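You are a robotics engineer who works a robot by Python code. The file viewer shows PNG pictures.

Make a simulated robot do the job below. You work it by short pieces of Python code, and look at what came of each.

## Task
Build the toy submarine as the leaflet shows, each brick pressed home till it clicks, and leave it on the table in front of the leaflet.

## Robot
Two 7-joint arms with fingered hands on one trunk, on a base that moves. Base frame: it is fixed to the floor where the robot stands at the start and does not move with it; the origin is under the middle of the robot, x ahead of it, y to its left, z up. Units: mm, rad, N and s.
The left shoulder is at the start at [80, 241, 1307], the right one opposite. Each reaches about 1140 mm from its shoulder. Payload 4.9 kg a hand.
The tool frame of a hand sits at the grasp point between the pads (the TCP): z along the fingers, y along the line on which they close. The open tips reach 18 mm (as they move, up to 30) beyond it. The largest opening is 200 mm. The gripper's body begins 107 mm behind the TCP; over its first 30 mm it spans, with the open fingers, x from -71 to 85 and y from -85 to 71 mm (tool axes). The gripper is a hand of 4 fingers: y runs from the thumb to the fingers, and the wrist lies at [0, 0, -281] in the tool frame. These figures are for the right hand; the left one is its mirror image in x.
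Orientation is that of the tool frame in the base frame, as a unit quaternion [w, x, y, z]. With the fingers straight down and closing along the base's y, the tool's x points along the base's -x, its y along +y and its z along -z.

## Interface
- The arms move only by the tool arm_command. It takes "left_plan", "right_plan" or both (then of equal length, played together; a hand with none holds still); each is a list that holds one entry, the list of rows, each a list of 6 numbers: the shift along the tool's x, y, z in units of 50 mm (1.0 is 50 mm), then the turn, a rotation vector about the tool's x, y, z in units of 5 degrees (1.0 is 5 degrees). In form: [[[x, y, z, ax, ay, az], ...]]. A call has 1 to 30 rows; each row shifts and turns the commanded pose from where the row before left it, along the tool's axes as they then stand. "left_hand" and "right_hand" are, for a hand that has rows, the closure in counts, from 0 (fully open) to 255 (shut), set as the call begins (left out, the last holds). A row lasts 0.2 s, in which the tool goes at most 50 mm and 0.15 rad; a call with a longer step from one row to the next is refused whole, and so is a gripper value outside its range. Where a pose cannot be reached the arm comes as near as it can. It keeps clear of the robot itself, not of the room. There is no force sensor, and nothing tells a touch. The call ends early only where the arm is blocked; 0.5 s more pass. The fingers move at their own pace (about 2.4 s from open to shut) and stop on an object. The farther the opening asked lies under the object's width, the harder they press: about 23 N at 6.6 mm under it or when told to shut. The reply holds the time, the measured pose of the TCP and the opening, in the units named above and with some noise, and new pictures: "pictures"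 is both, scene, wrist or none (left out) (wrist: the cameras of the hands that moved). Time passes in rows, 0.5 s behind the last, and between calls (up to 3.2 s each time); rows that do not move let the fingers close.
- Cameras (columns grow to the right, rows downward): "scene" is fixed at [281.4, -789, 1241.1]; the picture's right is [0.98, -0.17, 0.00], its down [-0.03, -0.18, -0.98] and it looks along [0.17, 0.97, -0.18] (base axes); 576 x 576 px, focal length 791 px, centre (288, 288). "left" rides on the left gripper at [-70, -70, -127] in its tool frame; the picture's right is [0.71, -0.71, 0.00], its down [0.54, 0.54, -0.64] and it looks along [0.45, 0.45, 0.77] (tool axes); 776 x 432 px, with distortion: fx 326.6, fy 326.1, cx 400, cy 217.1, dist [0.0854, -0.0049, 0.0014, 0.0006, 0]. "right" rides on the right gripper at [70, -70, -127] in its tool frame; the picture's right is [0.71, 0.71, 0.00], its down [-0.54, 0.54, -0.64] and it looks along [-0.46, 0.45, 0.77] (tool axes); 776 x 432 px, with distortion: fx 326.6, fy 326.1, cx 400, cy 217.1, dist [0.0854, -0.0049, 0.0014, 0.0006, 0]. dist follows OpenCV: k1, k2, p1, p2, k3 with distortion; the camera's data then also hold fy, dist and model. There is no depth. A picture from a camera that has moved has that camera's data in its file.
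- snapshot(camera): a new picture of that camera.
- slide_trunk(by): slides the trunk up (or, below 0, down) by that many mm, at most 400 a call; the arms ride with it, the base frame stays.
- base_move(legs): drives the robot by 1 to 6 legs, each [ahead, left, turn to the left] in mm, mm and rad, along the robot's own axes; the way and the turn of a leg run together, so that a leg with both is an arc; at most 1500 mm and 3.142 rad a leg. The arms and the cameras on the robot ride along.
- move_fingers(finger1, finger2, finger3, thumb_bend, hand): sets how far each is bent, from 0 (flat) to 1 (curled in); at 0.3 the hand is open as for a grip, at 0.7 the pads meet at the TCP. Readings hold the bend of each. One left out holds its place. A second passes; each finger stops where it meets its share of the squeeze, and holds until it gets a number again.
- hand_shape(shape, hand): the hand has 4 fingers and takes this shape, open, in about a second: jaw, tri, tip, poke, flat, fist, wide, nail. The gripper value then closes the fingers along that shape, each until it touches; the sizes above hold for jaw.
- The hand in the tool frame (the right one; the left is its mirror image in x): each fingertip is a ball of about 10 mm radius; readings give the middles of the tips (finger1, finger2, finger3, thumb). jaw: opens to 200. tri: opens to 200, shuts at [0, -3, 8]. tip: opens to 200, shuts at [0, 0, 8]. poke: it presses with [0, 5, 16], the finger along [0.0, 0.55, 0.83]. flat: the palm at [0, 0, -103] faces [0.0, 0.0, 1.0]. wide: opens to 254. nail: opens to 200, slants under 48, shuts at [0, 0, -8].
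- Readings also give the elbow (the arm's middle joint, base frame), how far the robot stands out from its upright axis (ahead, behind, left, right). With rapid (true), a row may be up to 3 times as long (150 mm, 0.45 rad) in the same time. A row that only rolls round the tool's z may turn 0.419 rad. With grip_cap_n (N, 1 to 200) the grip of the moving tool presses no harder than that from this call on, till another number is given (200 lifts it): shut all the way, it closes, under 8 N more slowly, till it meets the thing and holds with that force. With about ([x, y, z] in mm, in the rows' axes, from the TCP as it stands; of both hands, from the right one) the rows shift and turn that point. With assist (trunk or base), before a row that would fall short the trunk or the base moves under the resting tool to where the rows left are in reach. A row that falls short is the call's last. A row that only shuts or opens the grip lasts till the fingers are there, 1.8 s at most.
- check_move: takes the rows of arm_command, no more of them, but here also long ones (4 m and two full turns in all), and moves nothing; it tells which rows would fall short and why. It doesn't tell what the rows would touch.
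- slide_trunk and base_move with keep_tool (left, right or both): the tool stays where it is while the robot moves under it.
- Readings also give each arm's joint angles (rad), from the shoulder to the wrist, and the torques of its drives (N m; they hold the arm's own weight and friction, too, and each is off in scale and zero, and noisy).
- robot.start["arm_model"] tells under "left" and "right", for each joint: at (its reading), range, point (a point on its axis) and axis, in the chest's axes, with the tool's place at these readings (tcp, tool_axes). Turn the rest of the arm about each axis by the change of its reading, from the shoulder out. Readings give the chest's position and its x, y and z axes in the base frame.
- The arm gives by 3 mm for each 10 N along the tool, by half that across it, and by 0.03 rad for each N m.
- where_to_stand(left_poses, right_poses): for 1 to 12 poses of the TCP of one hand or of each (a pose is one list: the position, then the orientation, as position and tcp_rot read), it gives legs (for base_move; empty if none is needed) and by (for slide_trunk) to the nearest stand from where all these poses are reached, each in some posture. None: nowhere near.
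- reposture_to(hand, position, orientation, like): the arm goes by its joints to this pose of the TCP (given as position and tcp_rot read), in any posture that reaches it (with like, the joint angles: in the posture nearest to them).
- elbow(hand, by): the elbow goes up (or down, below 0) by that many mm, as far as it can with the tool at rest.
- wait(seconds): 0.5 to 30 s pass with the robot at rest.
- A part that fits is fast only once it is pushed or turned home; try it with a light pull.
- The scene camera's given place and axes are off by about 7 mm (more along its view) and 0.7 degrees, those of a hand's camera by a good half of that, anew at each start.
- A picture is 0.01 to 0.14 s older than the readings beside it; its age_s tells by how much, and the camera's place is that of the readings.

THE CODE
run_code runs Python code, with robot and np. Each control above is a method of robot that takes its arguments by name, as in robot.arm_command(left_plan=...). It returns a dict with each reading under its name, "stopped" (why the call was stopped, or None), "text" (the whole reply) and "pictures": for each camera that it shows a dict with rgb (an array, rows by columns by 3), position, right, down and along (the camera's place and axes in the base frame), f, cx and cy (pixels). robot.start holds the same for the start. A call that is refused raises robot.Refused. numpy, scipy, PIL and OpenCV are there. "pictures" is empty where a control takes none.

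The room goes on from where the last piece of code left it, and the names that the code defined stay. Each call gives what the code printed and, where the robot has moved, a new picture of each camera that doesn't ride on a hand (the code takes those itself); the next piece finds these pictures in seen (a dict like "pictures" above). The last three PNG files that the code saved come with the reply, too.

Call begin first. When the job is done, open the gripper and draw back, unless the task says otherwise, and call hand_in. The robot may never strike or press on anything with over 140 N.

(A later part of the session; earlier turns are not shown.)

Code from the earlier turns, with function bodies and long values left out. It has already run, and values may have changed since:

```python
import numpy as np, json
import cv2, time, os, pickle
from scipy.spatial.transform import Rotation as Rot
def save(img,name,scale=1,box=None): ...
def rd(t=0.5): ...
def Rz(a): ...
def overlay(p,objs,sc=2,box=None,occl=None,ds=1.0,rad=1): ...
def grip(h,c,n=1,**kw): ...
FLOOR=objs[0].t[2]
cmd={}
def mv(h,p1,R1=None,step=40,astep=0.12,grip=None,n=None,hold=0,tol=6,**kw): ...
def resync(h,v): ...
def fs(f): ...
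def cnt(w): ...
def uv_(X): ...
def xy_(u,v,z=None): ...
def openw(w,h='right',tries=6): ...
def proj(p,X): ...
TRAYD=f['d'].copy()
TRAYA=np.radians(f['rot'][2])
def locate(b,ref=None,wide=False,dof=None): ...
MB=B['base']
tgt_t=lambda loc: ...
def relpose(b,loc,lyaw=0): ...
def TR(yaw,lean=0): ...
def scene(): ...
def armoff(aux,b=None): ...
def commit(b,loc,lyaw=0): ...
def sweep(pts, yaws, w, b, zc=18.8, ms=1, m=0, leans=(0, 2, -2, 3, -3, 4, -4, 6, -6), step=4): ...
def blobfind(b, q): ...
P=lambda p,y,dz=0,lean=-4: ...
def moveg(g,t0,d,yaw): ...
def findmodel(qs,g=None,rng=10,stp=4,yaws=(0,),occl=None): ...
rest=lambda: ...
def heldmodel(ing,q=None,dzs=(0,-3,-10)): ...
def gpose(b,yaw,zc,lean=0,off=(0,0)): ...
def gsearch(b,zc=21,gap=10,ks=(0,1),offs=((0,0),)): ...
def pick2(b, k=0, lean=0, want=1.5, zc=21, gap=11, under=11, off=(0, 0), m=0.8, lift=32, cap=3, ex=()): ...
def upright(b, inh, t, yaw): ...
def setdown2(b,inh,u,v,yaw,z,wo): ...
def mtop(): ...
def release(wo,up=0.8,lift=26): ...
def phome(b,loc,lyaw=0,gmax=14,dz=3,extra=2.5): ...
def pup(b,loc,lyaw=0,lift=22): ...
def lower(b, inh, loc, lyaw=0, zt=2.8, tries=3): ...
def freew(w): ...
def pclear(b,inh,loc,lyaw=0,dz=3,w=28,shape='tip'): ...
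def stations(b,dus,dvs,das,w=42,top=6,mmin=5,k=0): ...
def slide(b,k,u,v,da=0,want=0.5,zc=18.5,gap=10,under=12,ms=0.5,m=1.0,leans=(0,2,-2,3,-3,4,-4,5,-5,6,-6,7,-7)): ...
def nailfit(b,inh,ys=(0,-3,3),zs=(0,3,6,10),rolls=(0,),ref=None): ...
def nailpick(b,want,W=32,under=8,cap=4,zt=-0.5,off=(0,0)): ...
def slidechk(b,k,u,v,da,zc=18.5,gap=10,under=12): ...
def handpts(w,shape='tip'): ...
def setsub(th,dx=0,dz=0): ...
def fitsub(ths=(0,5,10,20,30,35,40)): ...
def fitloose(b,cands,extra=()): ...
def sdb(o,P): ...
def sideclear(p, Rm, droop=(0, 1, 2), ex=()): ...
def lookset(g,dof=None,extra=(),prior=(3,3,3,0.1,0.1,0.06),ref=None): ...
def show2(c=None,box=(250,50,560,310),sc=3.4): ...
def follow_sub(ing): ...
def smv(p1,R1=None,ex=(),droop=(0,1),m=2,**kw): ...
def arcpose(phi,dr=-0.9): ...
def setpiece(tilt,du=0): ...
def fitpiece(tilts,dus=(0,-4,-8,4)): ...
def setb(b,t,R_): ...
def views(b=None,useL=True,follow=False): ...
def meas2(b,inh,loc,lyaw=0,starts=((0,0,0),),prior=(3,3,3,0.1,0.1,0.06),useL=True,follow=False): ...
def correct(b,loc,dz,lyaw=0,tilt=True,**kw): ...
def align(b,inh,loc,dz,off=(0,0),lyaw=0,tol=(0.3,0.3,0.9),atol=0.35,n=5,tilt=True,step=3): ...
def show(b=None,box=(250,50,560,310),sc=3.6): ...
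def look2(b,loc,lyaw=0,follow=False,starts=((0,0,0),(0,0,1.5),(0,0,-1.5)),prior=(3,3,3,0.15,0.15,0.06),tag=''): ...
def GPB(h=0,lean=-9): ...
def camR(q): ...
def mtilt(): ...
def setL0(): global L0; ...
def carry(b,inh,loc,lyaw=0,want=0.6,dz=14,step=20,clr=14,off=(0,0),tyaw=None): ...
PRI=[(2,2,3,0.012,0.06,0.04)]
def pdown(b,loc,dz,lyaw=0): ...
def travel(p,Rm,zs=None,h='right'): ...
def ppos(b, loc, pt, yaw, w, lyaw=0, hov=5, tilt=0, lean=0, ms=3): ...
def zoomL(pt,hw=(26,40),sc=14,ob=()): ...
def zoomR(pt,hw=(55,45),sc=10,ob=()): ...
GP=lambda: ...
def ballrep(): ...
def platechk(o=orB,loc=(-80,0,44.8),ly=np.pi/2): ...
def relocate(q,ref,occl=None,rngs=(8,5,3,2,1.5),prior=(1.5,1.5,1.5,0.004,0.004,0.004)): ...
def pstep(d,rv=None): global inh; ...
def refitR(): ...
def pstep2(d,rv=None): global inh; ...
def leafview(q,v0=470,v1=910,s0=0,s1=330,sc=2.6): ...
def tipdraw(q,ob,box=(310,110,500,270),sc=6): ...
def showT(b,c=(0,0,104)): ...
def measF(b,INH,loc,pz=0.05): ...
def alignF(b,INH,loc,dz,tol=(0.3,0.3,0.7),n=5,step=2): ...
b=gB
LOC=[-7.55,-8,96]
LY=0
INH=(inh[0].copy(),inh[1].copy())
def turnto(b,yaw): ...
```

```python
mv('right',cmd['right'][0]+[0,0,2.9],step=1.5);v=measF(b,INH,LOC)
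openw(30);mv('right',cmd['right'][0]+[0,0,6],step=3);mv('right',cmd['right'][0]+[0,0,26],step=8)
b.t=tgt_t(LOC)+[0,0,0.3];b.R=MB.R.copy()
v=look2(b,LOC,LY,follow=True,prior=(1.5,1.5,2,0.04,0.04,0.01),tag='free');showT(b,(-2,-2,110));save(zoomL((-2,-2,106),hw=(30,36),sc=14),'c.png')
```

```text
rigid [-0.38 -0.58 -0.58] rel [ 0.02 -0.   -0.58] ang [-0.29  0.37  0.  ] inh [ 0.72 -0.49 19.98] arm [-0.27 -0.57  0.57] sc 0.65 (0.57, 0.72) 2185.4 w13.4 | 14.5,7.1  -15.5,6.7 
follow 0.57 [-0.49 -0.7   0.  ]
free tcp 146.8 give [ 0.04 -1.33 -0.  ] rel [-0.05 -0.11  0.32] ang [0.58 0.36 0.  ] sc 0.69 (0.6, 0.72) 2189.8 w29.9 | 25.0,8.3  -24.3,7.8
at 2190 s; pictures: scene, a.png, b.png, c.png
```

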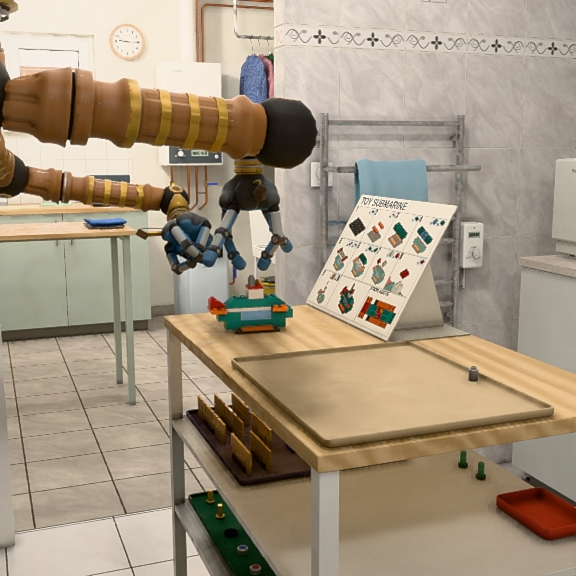

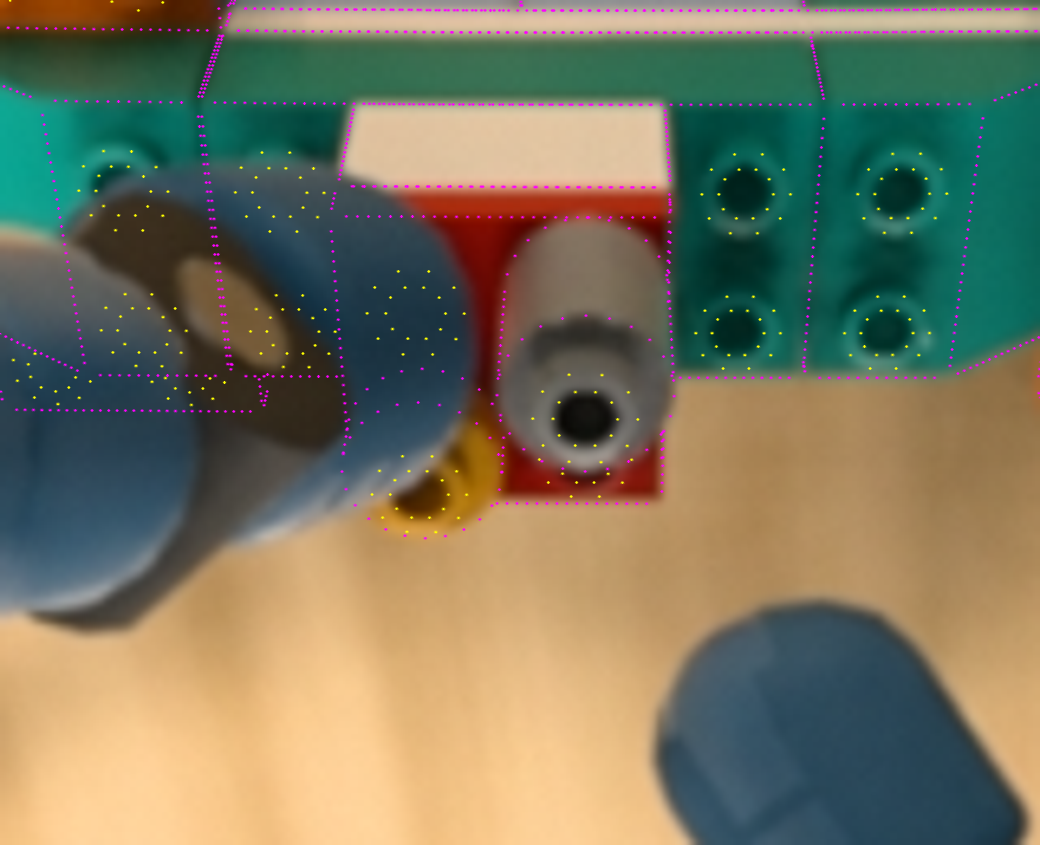

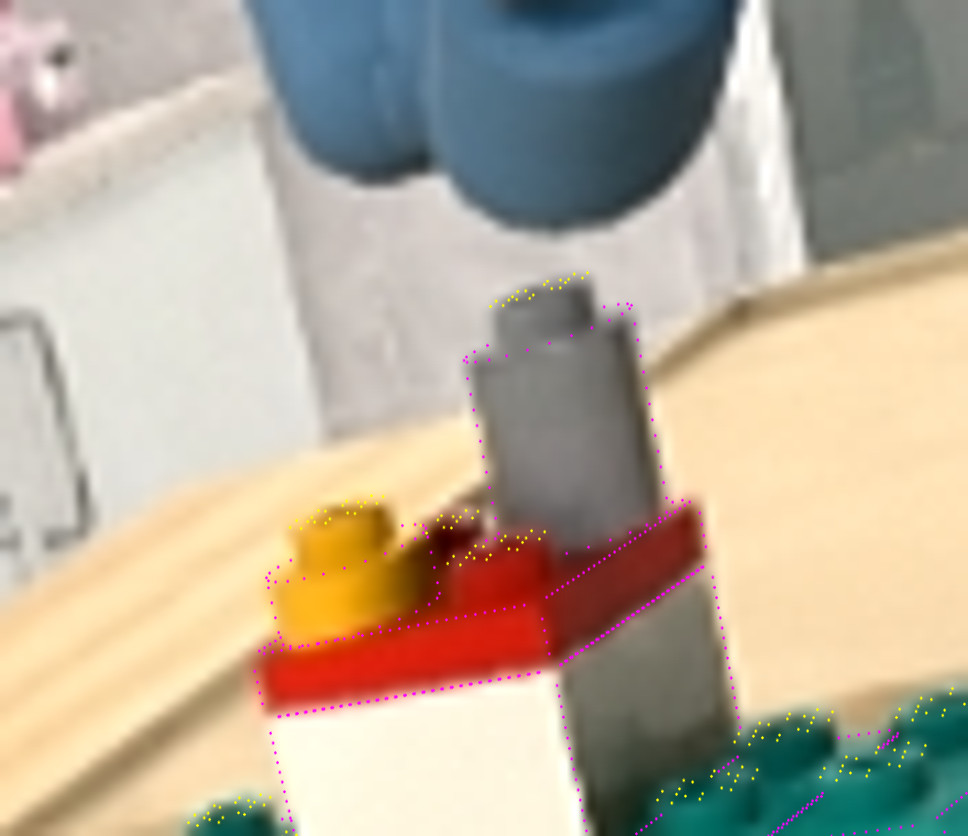

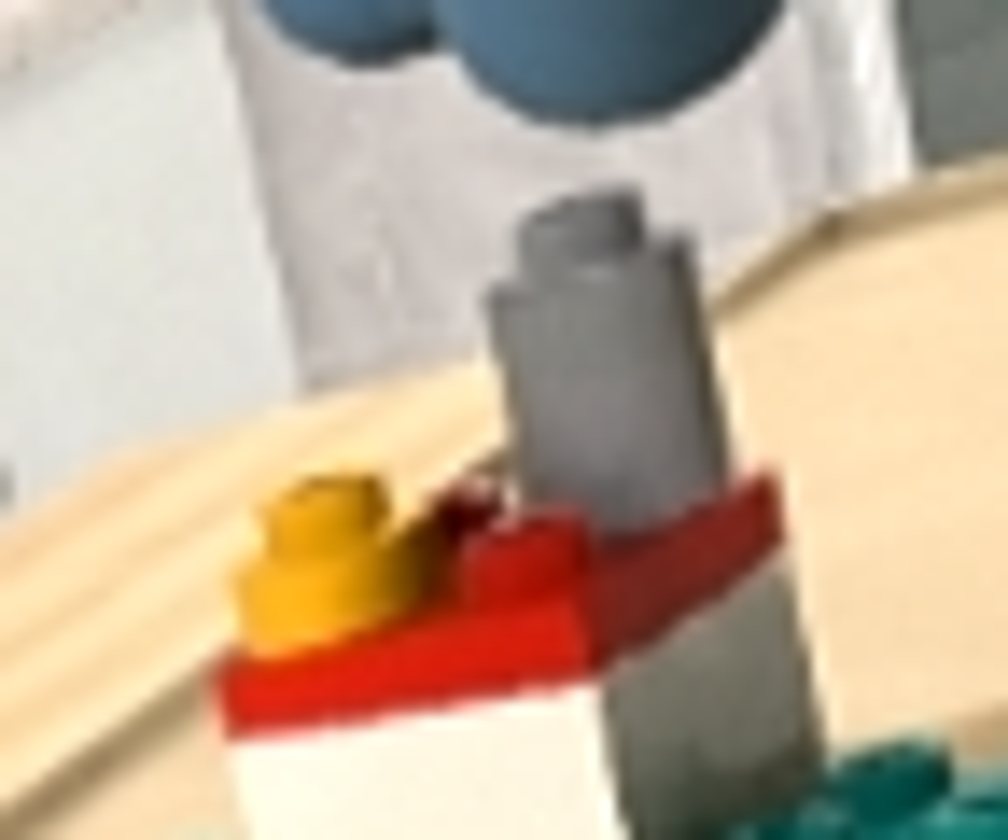

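```python
Pview=(cmd['right'][0].copy(),cmd['right'][1].copy());resync('right',v)
PRI[0]=(0.7,0.7,2,0.01,0.01,0.01)
ppos(b,LOC,[-7.55+0.6,-8+0.4,96+0.3+19.2+3.0],0.6,0,lyaw=LY)
for i in range(5):
    v=pdown(b,LOC,1.3,LY)
    if v[2]>2.8: break
mv('right',cmd['right'][0]+[0,0,6],step=1.5);mv('right',cmd['right'][0]+[0,0,10],step=6);freew(30)
smv(*Pview,droop=(0,1,2),step=8)
b.t=tgt_t(LOC)+[0,0,0.3];b.R=MB.R.copy()
for i in range(2): v=look2(b,LOC,LY,follow=i==0,prior=(1.5,1.5,2,0.04,0.04,0.01),tag='free')
print(platechk(yel,(8.45,8,96),0),platechk(red,(0.45,0,89.6),0))
showT(b,(-2,-2,110))
```

```text
side [[(91.7, 'slA'), (91.8, 'slR')], [(74.2, 'slA'), (75.7, 'slR')], [(57.5, 'slA'), (61.1, 'slR')]]
follow 0.55 [ 1.11 -0.41  0.  ]
over tcp 145.0 give [ 0.84 -0.69  0.24] rel [-0.08 -0.09  0.39] ang [0.62 0.41 0.  ] sc 0.65 (0.59, 0.72) 2195.2 w0.0 | 7.5,7.7  -7.5,7.0 
near tcp 141.1 give [-0.49  0.29  0.34] rel [ 0.1  -0.11  0.12] ang [0.73 0.43 0.  ] sc 0.69 (0.59, 0.72) 2196.1 w0.0 | 7.5,7.7  -7.5,7.0 
press tcp 136.4 give [ 0.52 -0.68  0.93] rel [ 0.07 -0.1   0.09] ang [0.77 0.41 0.  ] sc 0.65 (0.59, 0.72) 2197.9 w0.0 | 7.5,7.7  -7.5,7.0 
press tcp 136.5 give [ 0.49 -0.55  2.29] rel [ 0.01 -0.02  0.02] ang [0.79 0.39 0.  ] sc 0.64 (0.59, 0.72) 2198.6 w0.0 | 6.0,7.9  -7.3,7.9 
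press tcp 136.3 give [ 0.49 -0.22  3.36] rel [ 0.05  0.03 -0.02] ang [0.78 0.34 0.  ] sc 0.65 (0.59, 0.72) 2199.3 w0.0 | 6.0,7.9  -7.9,8.5 
follow 0.56 [0.03 0.69 0.  ]
free tcp 146.8 give [ 0.35  0.63 -0.06] rel [-0.05 -0.08  0.14] ang [0.71 0.16 0.  ] sc 0.70 (0.62, 0.72) 2206.8 w29.4 | 24.0,7.9  -24.8,8.1 
free tcp 146.7 give [ 0.36  0.63 -0.06] rel [-0.04 -0.1   0.25] ang [0.84 0.16 0.  ] sc 0.70 (0.62, 0.72) 2206.8 w29.4 | 24.0,7.9  -24.8,8.1 
   yel rel [-0.11 -0.21 -0.13] ang [ 0.01 -0.09  0.  ] sc 0.58    red rel [-0.09 -0.13  0.18] ang [-0.53  0.21  0.13] sc 0.69
at 2207 s; pictures: scene, a.png, b.png
```

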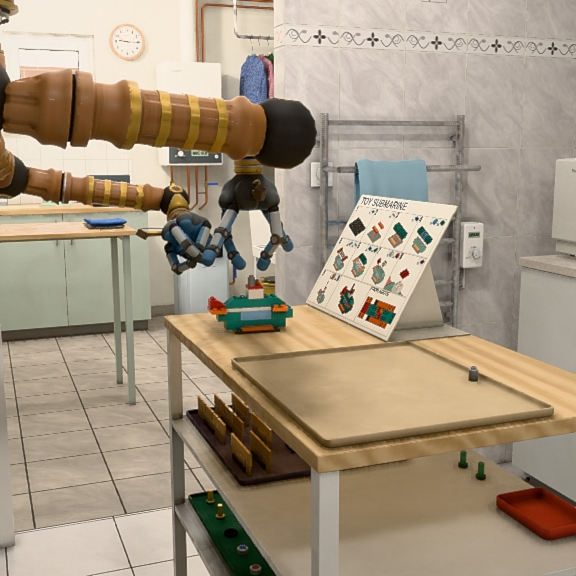

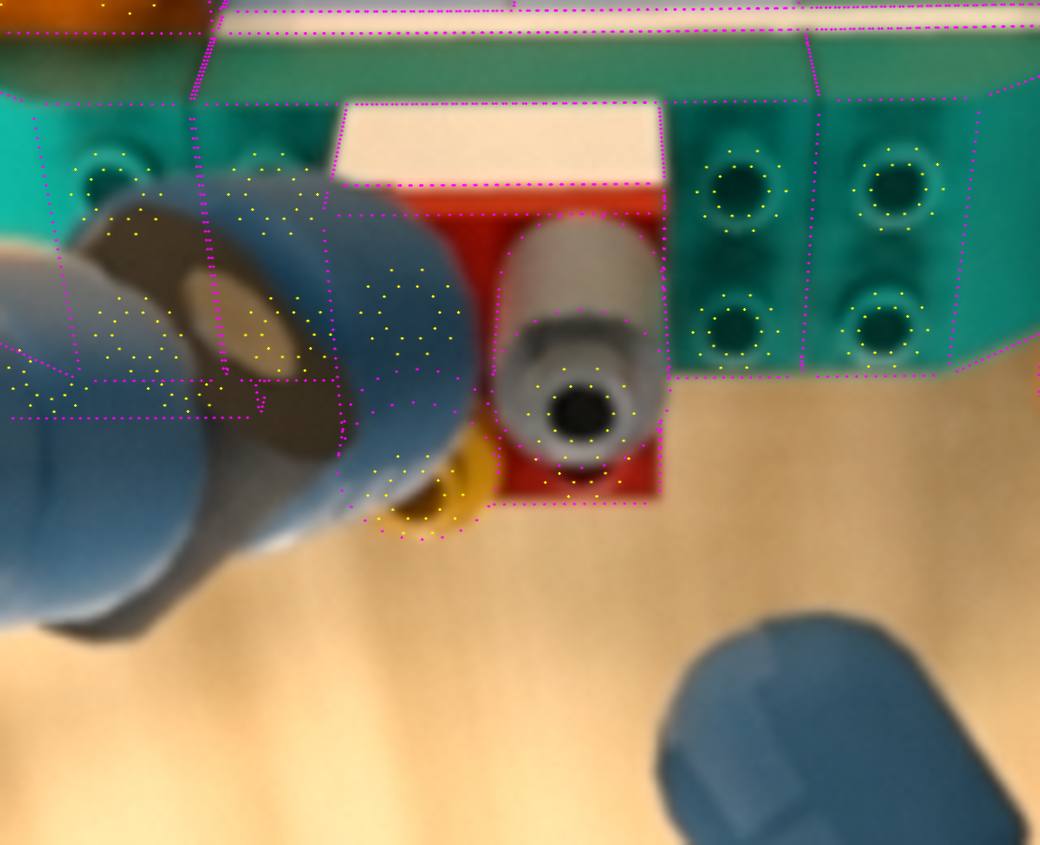

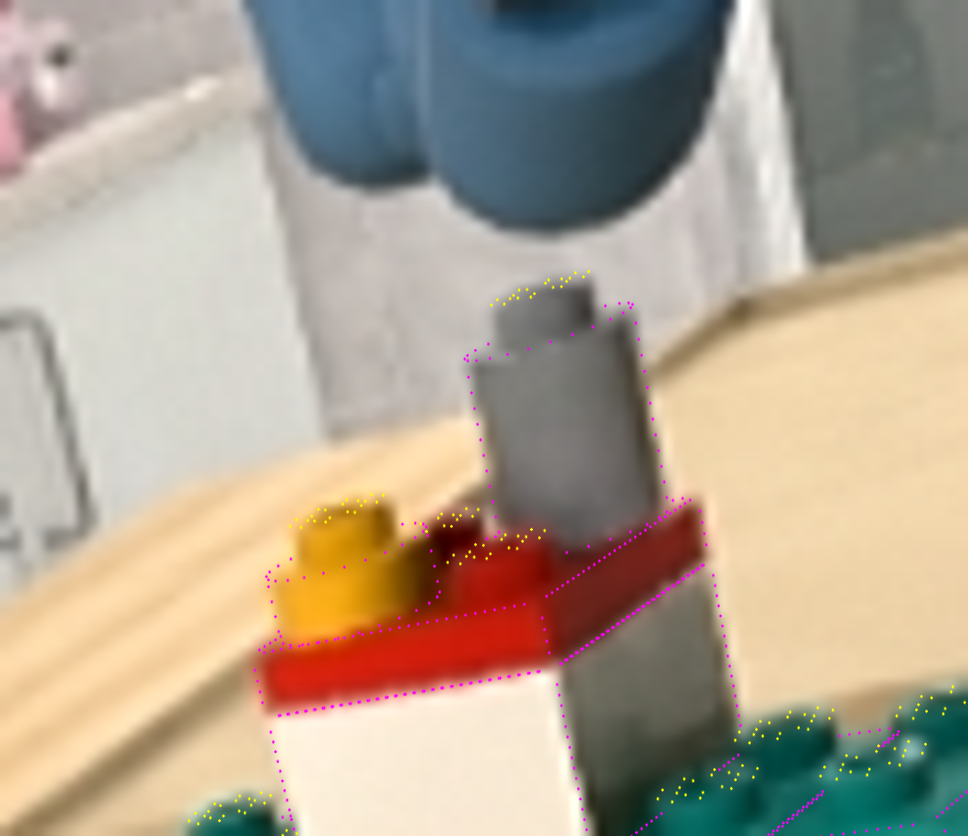

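```python
gBrel=relpose(b,LOC);commit(b,LOC,LY);b.t=tgt_t([-7.6,-8.1,96.1]);b.R=MB.R@Rot.from_euler('x',0.6,degrees=True).as_matrix()
b=gA;b.R=Rz(0.2)
mv('right',cmd['right'][0]+[0,0,14],step=10)
smv(xy_(170,400,cmd['right'][0][2]),TR(0.2),droop=(0,1,2))
travel(b.t+[0,0,55],TR(0.2));freew(27)
q,f,v=locate(b,wide=True);print(fs(f),uv_(b.t),v)
im=np.array(overlay(q,[b],sc=3,box=(230,30,600,330))).copy()
for p_ in proj(q,[xy_(377,vv,FLOOR+9) for vv in np.arange(100,290,5)]): cv2.circle(im,(int((p_[0]+.5-230)*3),int((p_[1]+.5-30)*3)),2,(0,255,0),-1)
save(im,'a.png');print(TRAYD,TRAYA)
```

```text
d [ 0.44 -0.91  0.  ] rot [0. 0. 0.] n 58 med 0.42 sc 0.44 sd [0.17 0.17 0.   0.   0.   0.  ] [354.87 187.95] [-1.69 -2.45  0.43 -0.12 -0.28 -0.29]
[-3.04 -0.8   0.  ] -0.008281097232441966
at 2219 s; pictures: scene, a.png
```

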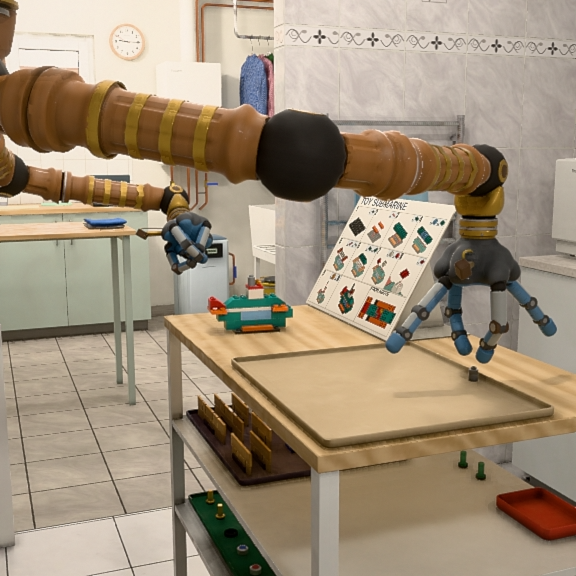

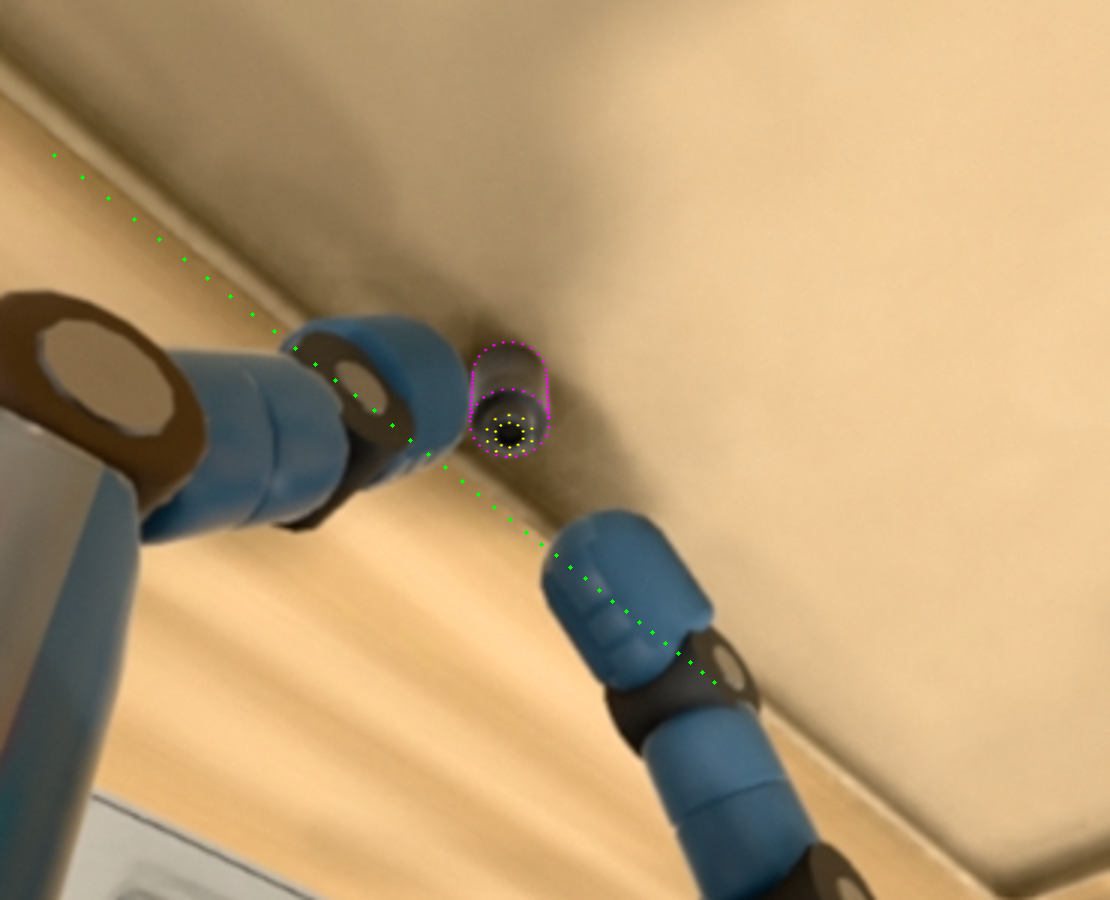

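```python
LOC=[-7.55,-8.3,115.3];LY=0
q,inh=pick2(b,0,0,want=0.2,zc=22,off=(0.7,0.6),gap=11,under=10)
print(inh)
save(tipdraw(q,[b],box=(310,90,500,250)),'a.png')
```

```text
approach gA d [-1.42  0.16  0.  ] rot [0. 0. 0.] n 56 med 0.22 sc 0.46 sd [0.16 0.18 0.   0.   0.   0.  ] arm [-3.7  -2.45  0.54 -0.23 -0.1  -0.4 ]
clear [(2.7, 'rim'), (91.2, 'rim')] [ 0.95 -0.86  0.76 -0.   -0.19 -0.04]
closed 2230.2 w12.3 | 14.6,8.6  -15.8,7.7 | side 134,-4 -136,-4 
       2231.2 w12.3 | 14.6,8.6  -15.8,7.7 | side 131,-2 -132,-2
held [ 0.24  0.57 23.54] [ 1.73  1.03 -0.01] score 0.52 2233.4 w12.3 | 14.6,8.6  -15.8,7.7 | side 131,-2 -132,-2
(array([ 0.24,  0.57, 23.54]), array([[-1.  , -0.  , -0.01],
       [ 0.  ,  1.  , -0.04],
       [ 0.01, -0.04, -1.  ]]))
at 2233 s; pictures: scene, a.png
```

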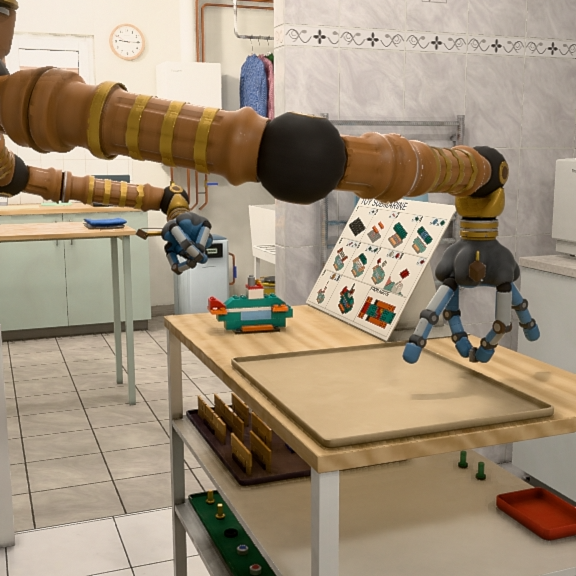

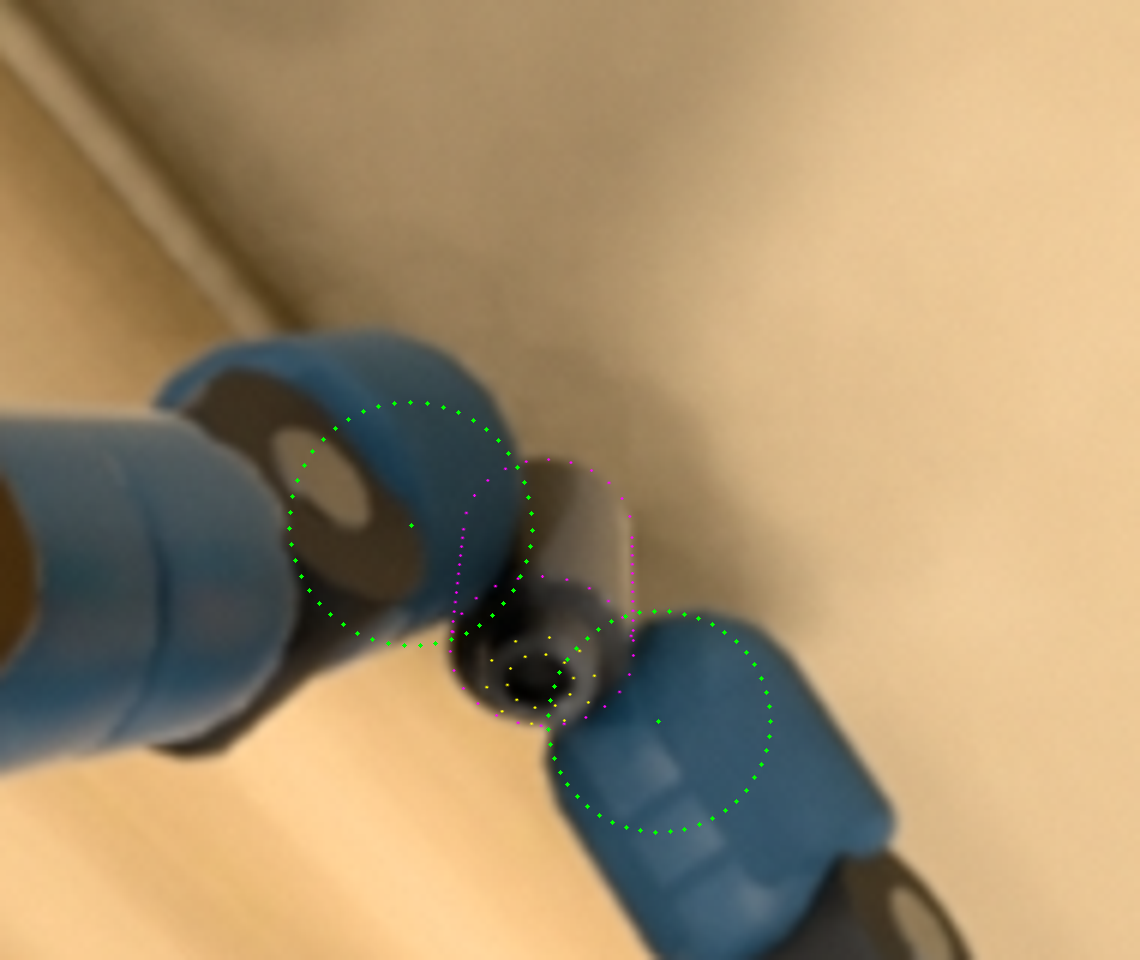

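```python
inh=(np.array([1.2,-0.5,21.5]),inh[1])
carry(b,inh,LOC,LY,want=-0.15,step=16,dz=18)
inh,v=meas2(b,inh,LOC,LY,follow=True,prior=(3,3,3,0.08,0.08,0.01));resync('right',v)
correct(b,LOC,11,0,tilt=True,step=4)
inh,v=meas2(b,inh,LOC,LY,prior=(3,3,3,0.08,0.08,0.01));resync('right',v);showT(b,(-6,-6,124));print(platechk(gB,(-7.55,-8,96),0))
```

```text
tool yaw 0.37 -> -0.15 final side [[(80.9, 'slR'), (96.5, 'orB')], [(64.0, 'slR'), (79.6, 'slA')], [(49.2, 'slR'), (62.8, 'slA')]]
follow 0.45 [-1.57 -0.44  0.  ]
rel [ 0.4   0.66 19.92] ang [-3.99 -1.57  0.  ] | inh [ 0.97 -1.57 20.35] arm [-1.3   1.3   0.72] sc 0.52 (0.46, 0.72) w12.4
rel [ 0.53 -0.62  9.88] ang [1.19 1.57 0.  ] | inh [ 1.47 -1.09 20.58] arm [ 1.09 -1.22 -0.92] sc 0.65 (0.48, 0.72) w12.4
   gB rel [-0.18  0.2   0.39] ang [ 1.09 -0.12  0.  ] sc 0.66
at 2248 s; pictures: scene, a.png, b.png
```

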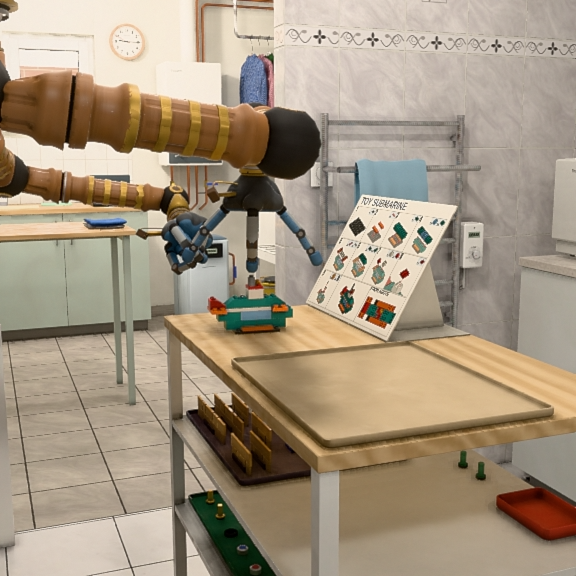

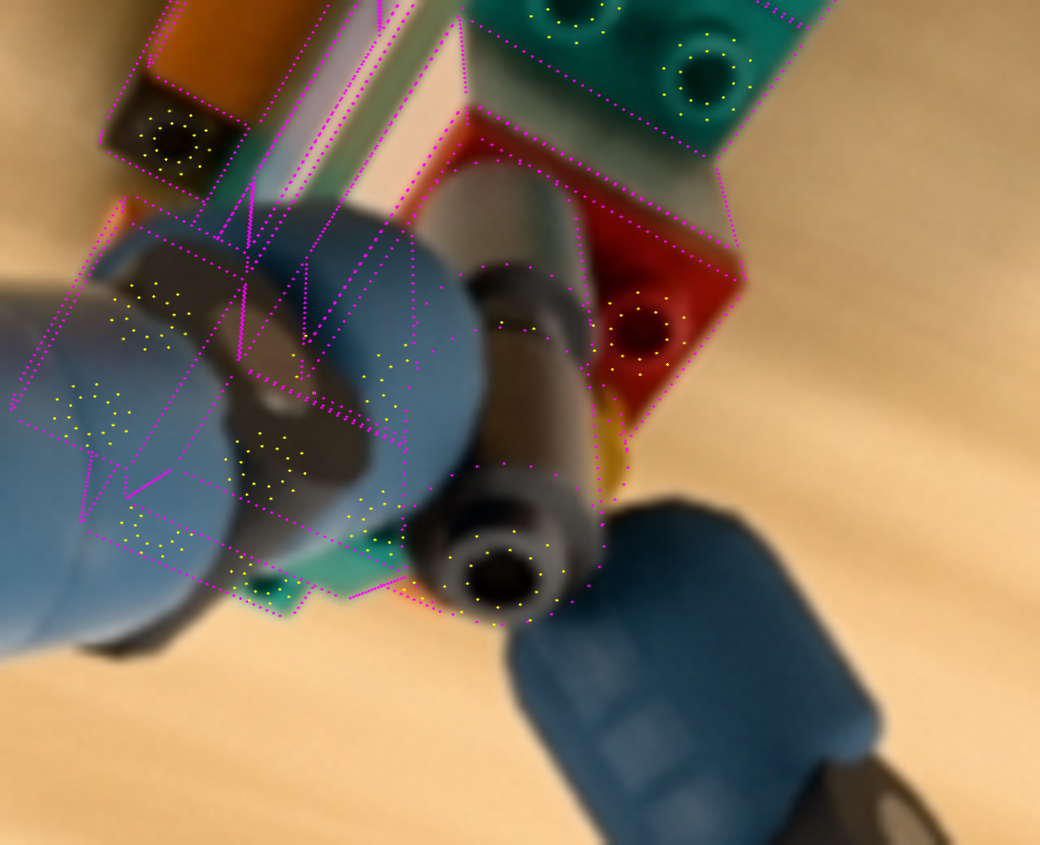

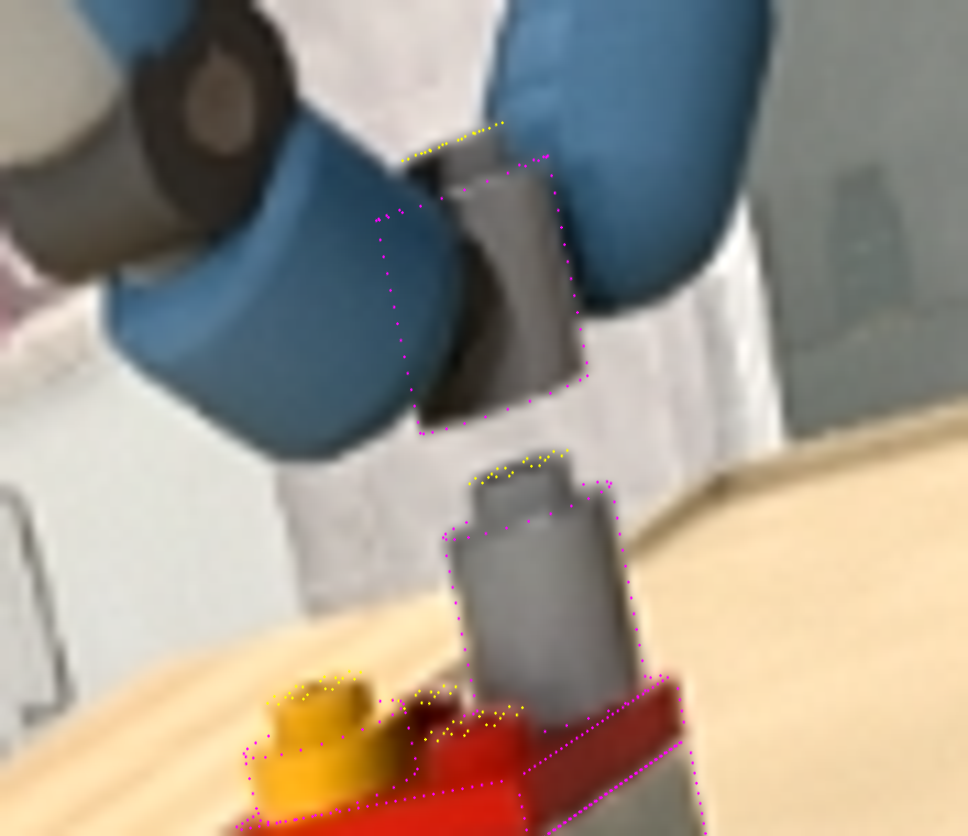

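```python
inh,v=meas2(b,inh,LOC,LY,prior=(3,3,3,.08,.08,.01));resync('right',v)
correct(b,LOC,7.0,0,tilt=True,step=2)
inh,v=meas2(b,inh,LOC,LY,prior=(3,3,3,.08,.08,.01));resync('right',v)
showT(b,(-6,-6,124))
print(relpose(gB,(-7.55,-8,96)))
```

```text
rel [ 0.51 -0.64  9.91] ang [1.2  1.73 0.  ] | inh [ 1.53 -1.13 20.53] arm [ 0.06  0.   -0.02] sc 0.65 (0.49, 0.72) w12.4
rel [1.1  0.59 7.71] ang [ 0.47 -0.71  0.  ] | inh [ 1.46 -0.97 20.35] arm [0.89 0.56 0.52] sc 0.63 (0.51, 0.72) w12.4
(array([-0.05, -0.1 ,  0.1 ]), array([ 0.6, -0. ,  0. ]))
at 2249 s; pictures: scene, a.png, b.png
```

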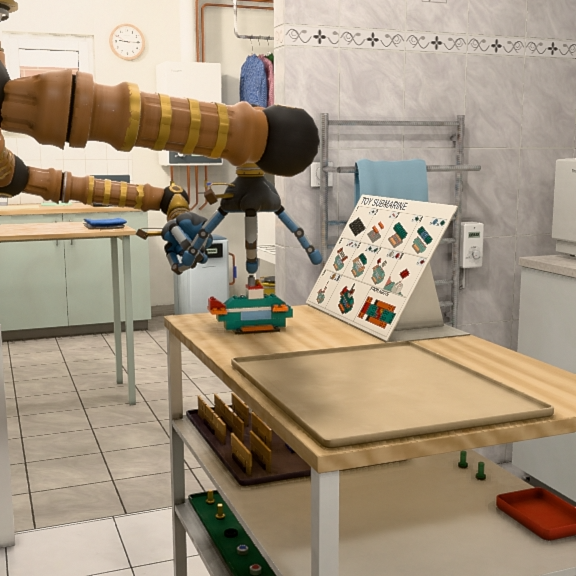

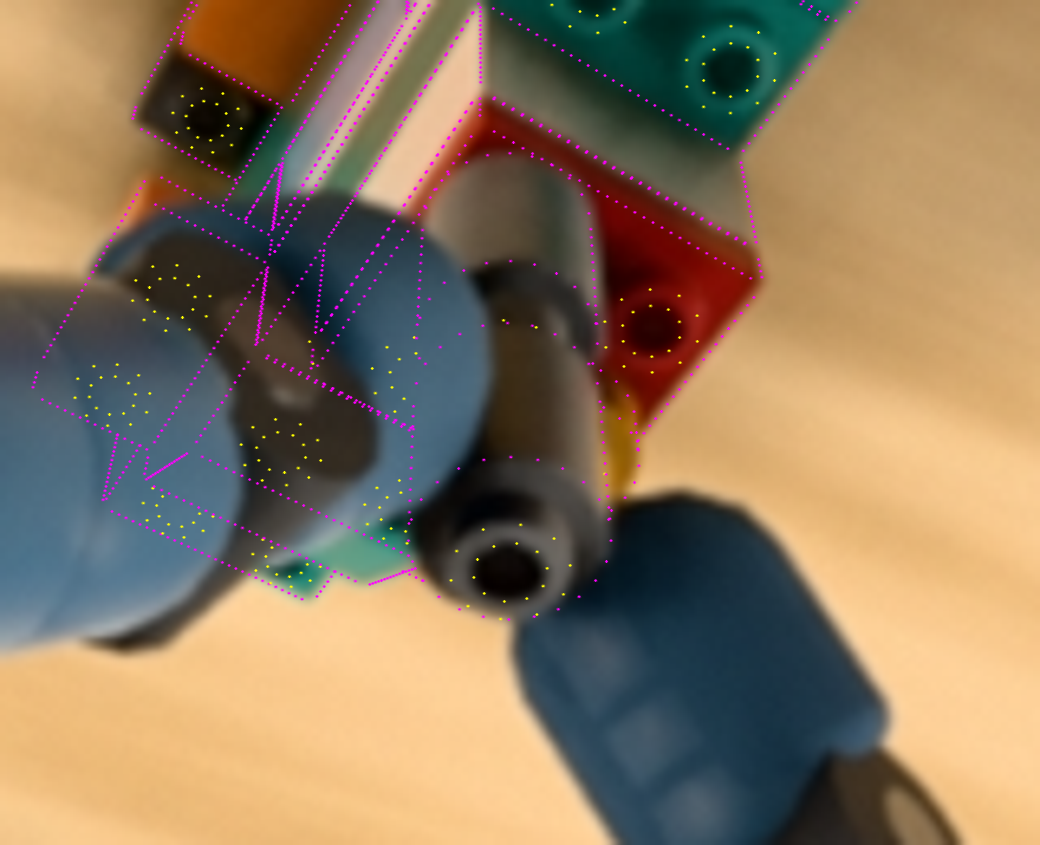

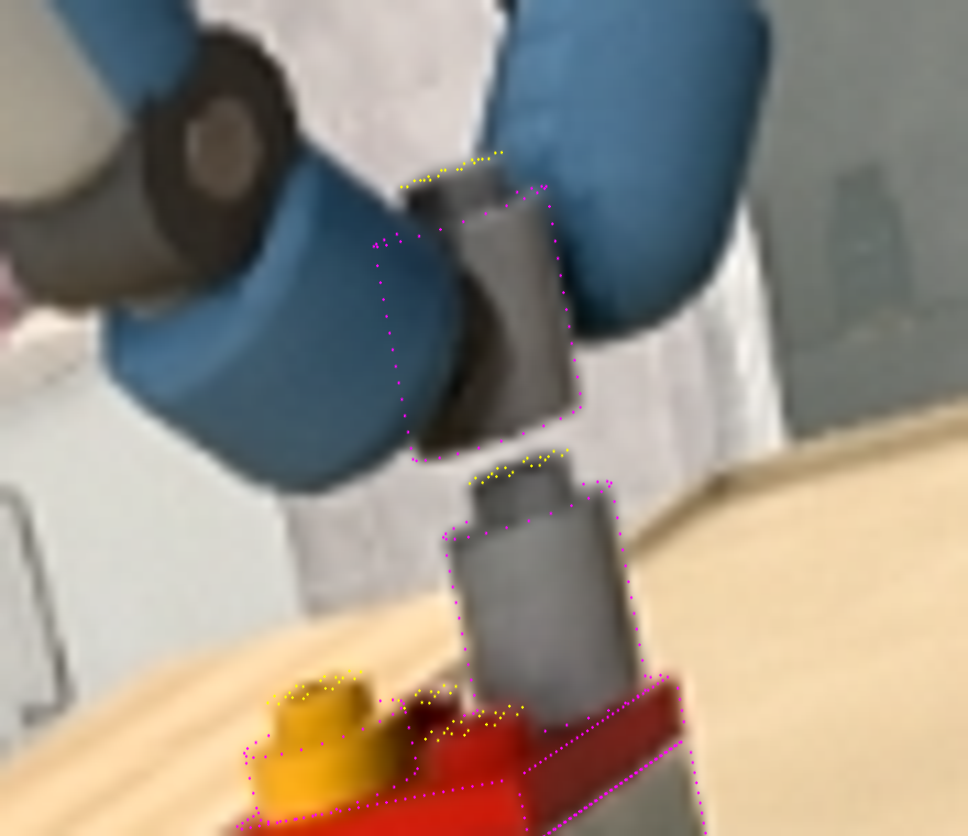

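```python
for i in range(5):
    correct(b,LOC,5.5,0,tilt=False,step=2)
    inh,v=meas2(b,inh,LOC,LY,prior=(2,2,2,.04,.04,.01));d,a=relpose(b,LOC);d[2]-=5.5
    if np.abs(v[:2]).max()>2.5 or d[2]>1.7: raise RuntimeError('unexpected')
    resync('right',v)
    if (np.abs(d)<(0.3,0.3,0.8)).all(): break
showT(b,(-6,-6,120))
```

```text
rel [-0.13  0.56  4.61] ang [ 0.66 -0.54  0.  ] | inh [ 1.35 -0.87 20.53] arm [-0.28  0.44 -0.71] sc 0.63 (0.5, 0.72) w12.4
rel [-0.63 -0.63  5.57] ang [ 0.94 -0.82  0.  ] | inh [ 1.46 -0.93 20.22] arm [-0.48 -0.65 -0.24] sc 0.62 (0.5, 0.72) w12.4
rel [ 0.08 -0.1   5.98] ang [ 1.17 -0.65  0.  ] | inh [ 1.43 -1.01 20.51] arm [ 0.07 -0.01  0.77] sc 0.60 (0.51, 0.73) w12.6
at 2251 s; pictures: scene, a.png, b.png
```

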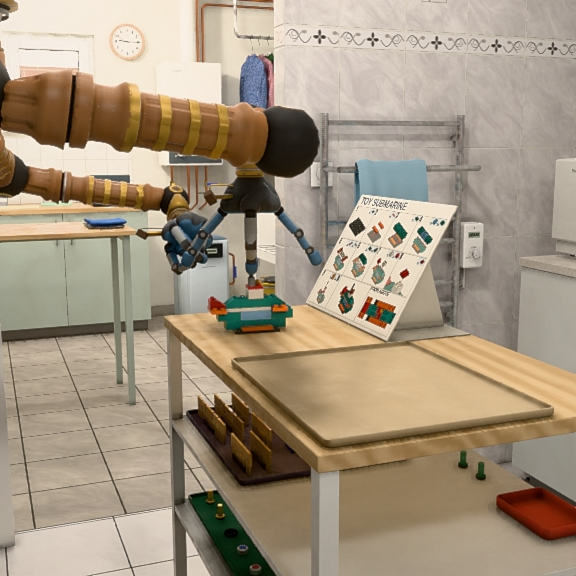

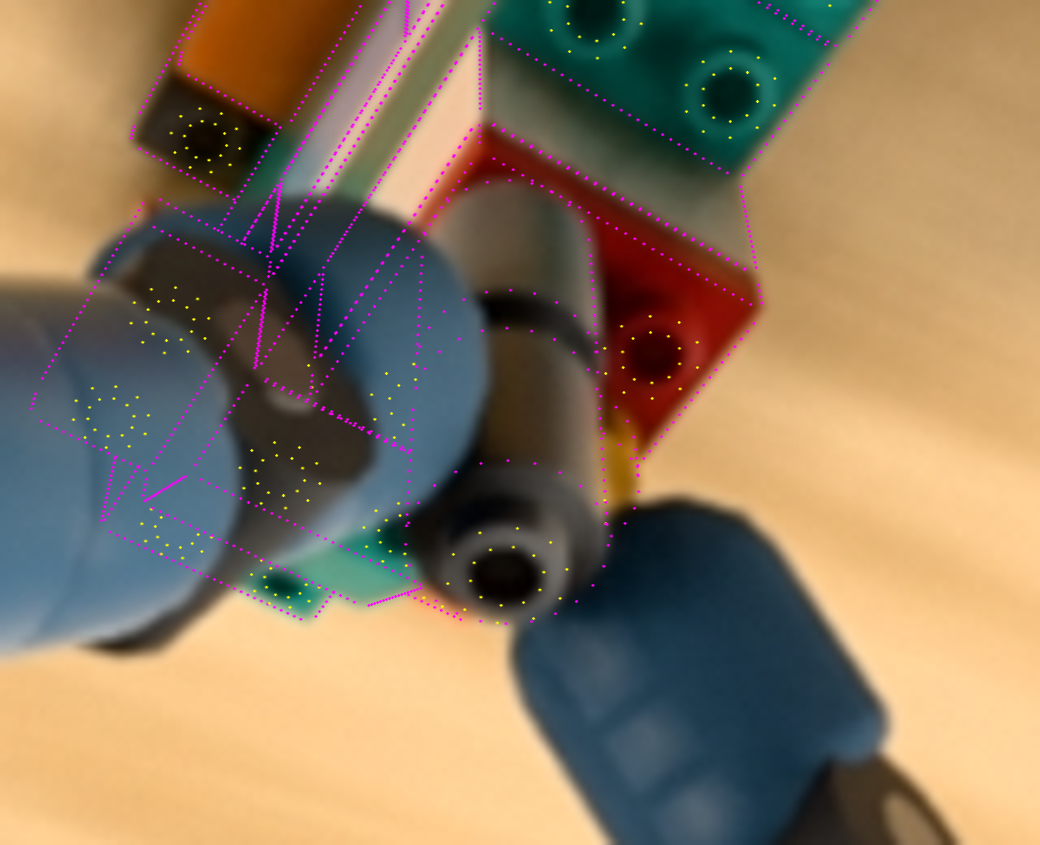

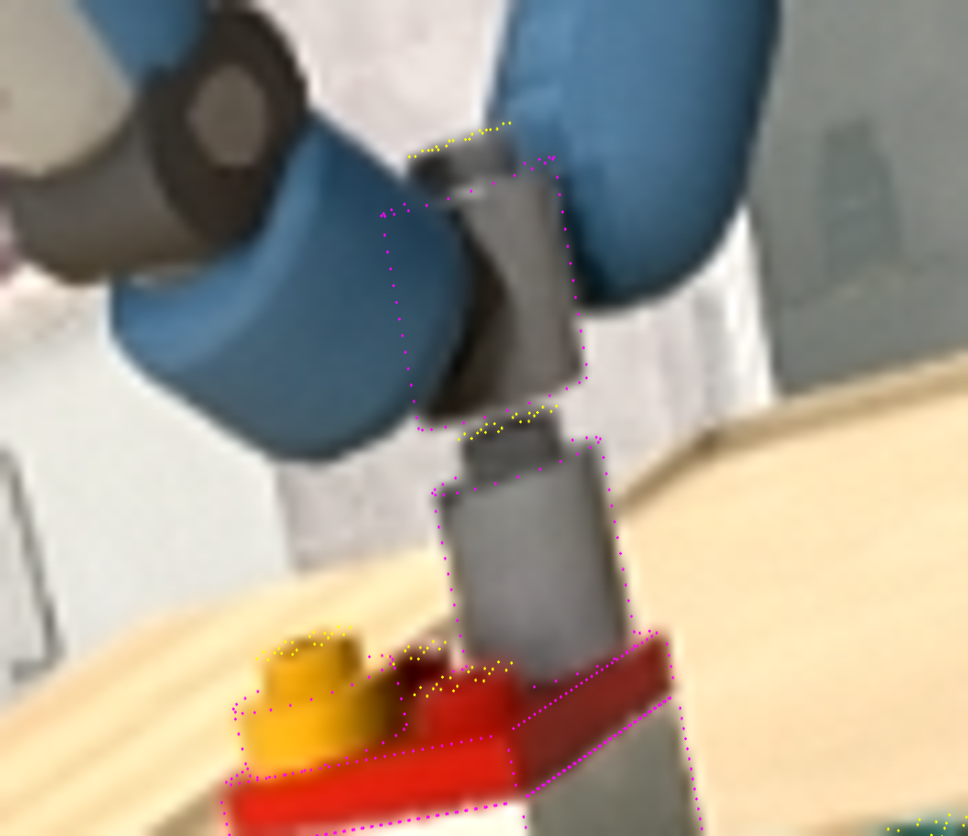

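```python
mv('right',cmd['right'][0]-[0,0,1.3],step=1.5)
inh,v=meas2(b,inh,LOC,LY,prior=(2,2,2,.04,.04,.01))
d,a=relpose(b,LOC)
if np.abs(d[:2]).max()<0.6:
    mv('right',cmd['right'][0]-[0,0,1.3],step=1.5)
    inh,v=meas2(b,inh,LOC,LY,prior=(2,2,2,.04,.04,.01))
showT(b,(-6,-6,120))
```

```text
rel [ 0.59 -0.35  4.2 ] ang [ 1.44 -0.61  0.  ] | inh [ 1.37 -0.87 20.63] arm [ 0.46 -0.35 -0.36] sc 0.63 (0.5, 0.72) w12.6
rel [ 0.23 -0.36  4.05] ang [ 2.04 -0.8   0.  ] | inh [ 1.29 -0.86 20.27] arm [ 0.01 -0.38  0.43] sc 0.63 (0.5, 0.72) w12.7
at 2252 s; pictures: scene, a.png, b.png
```

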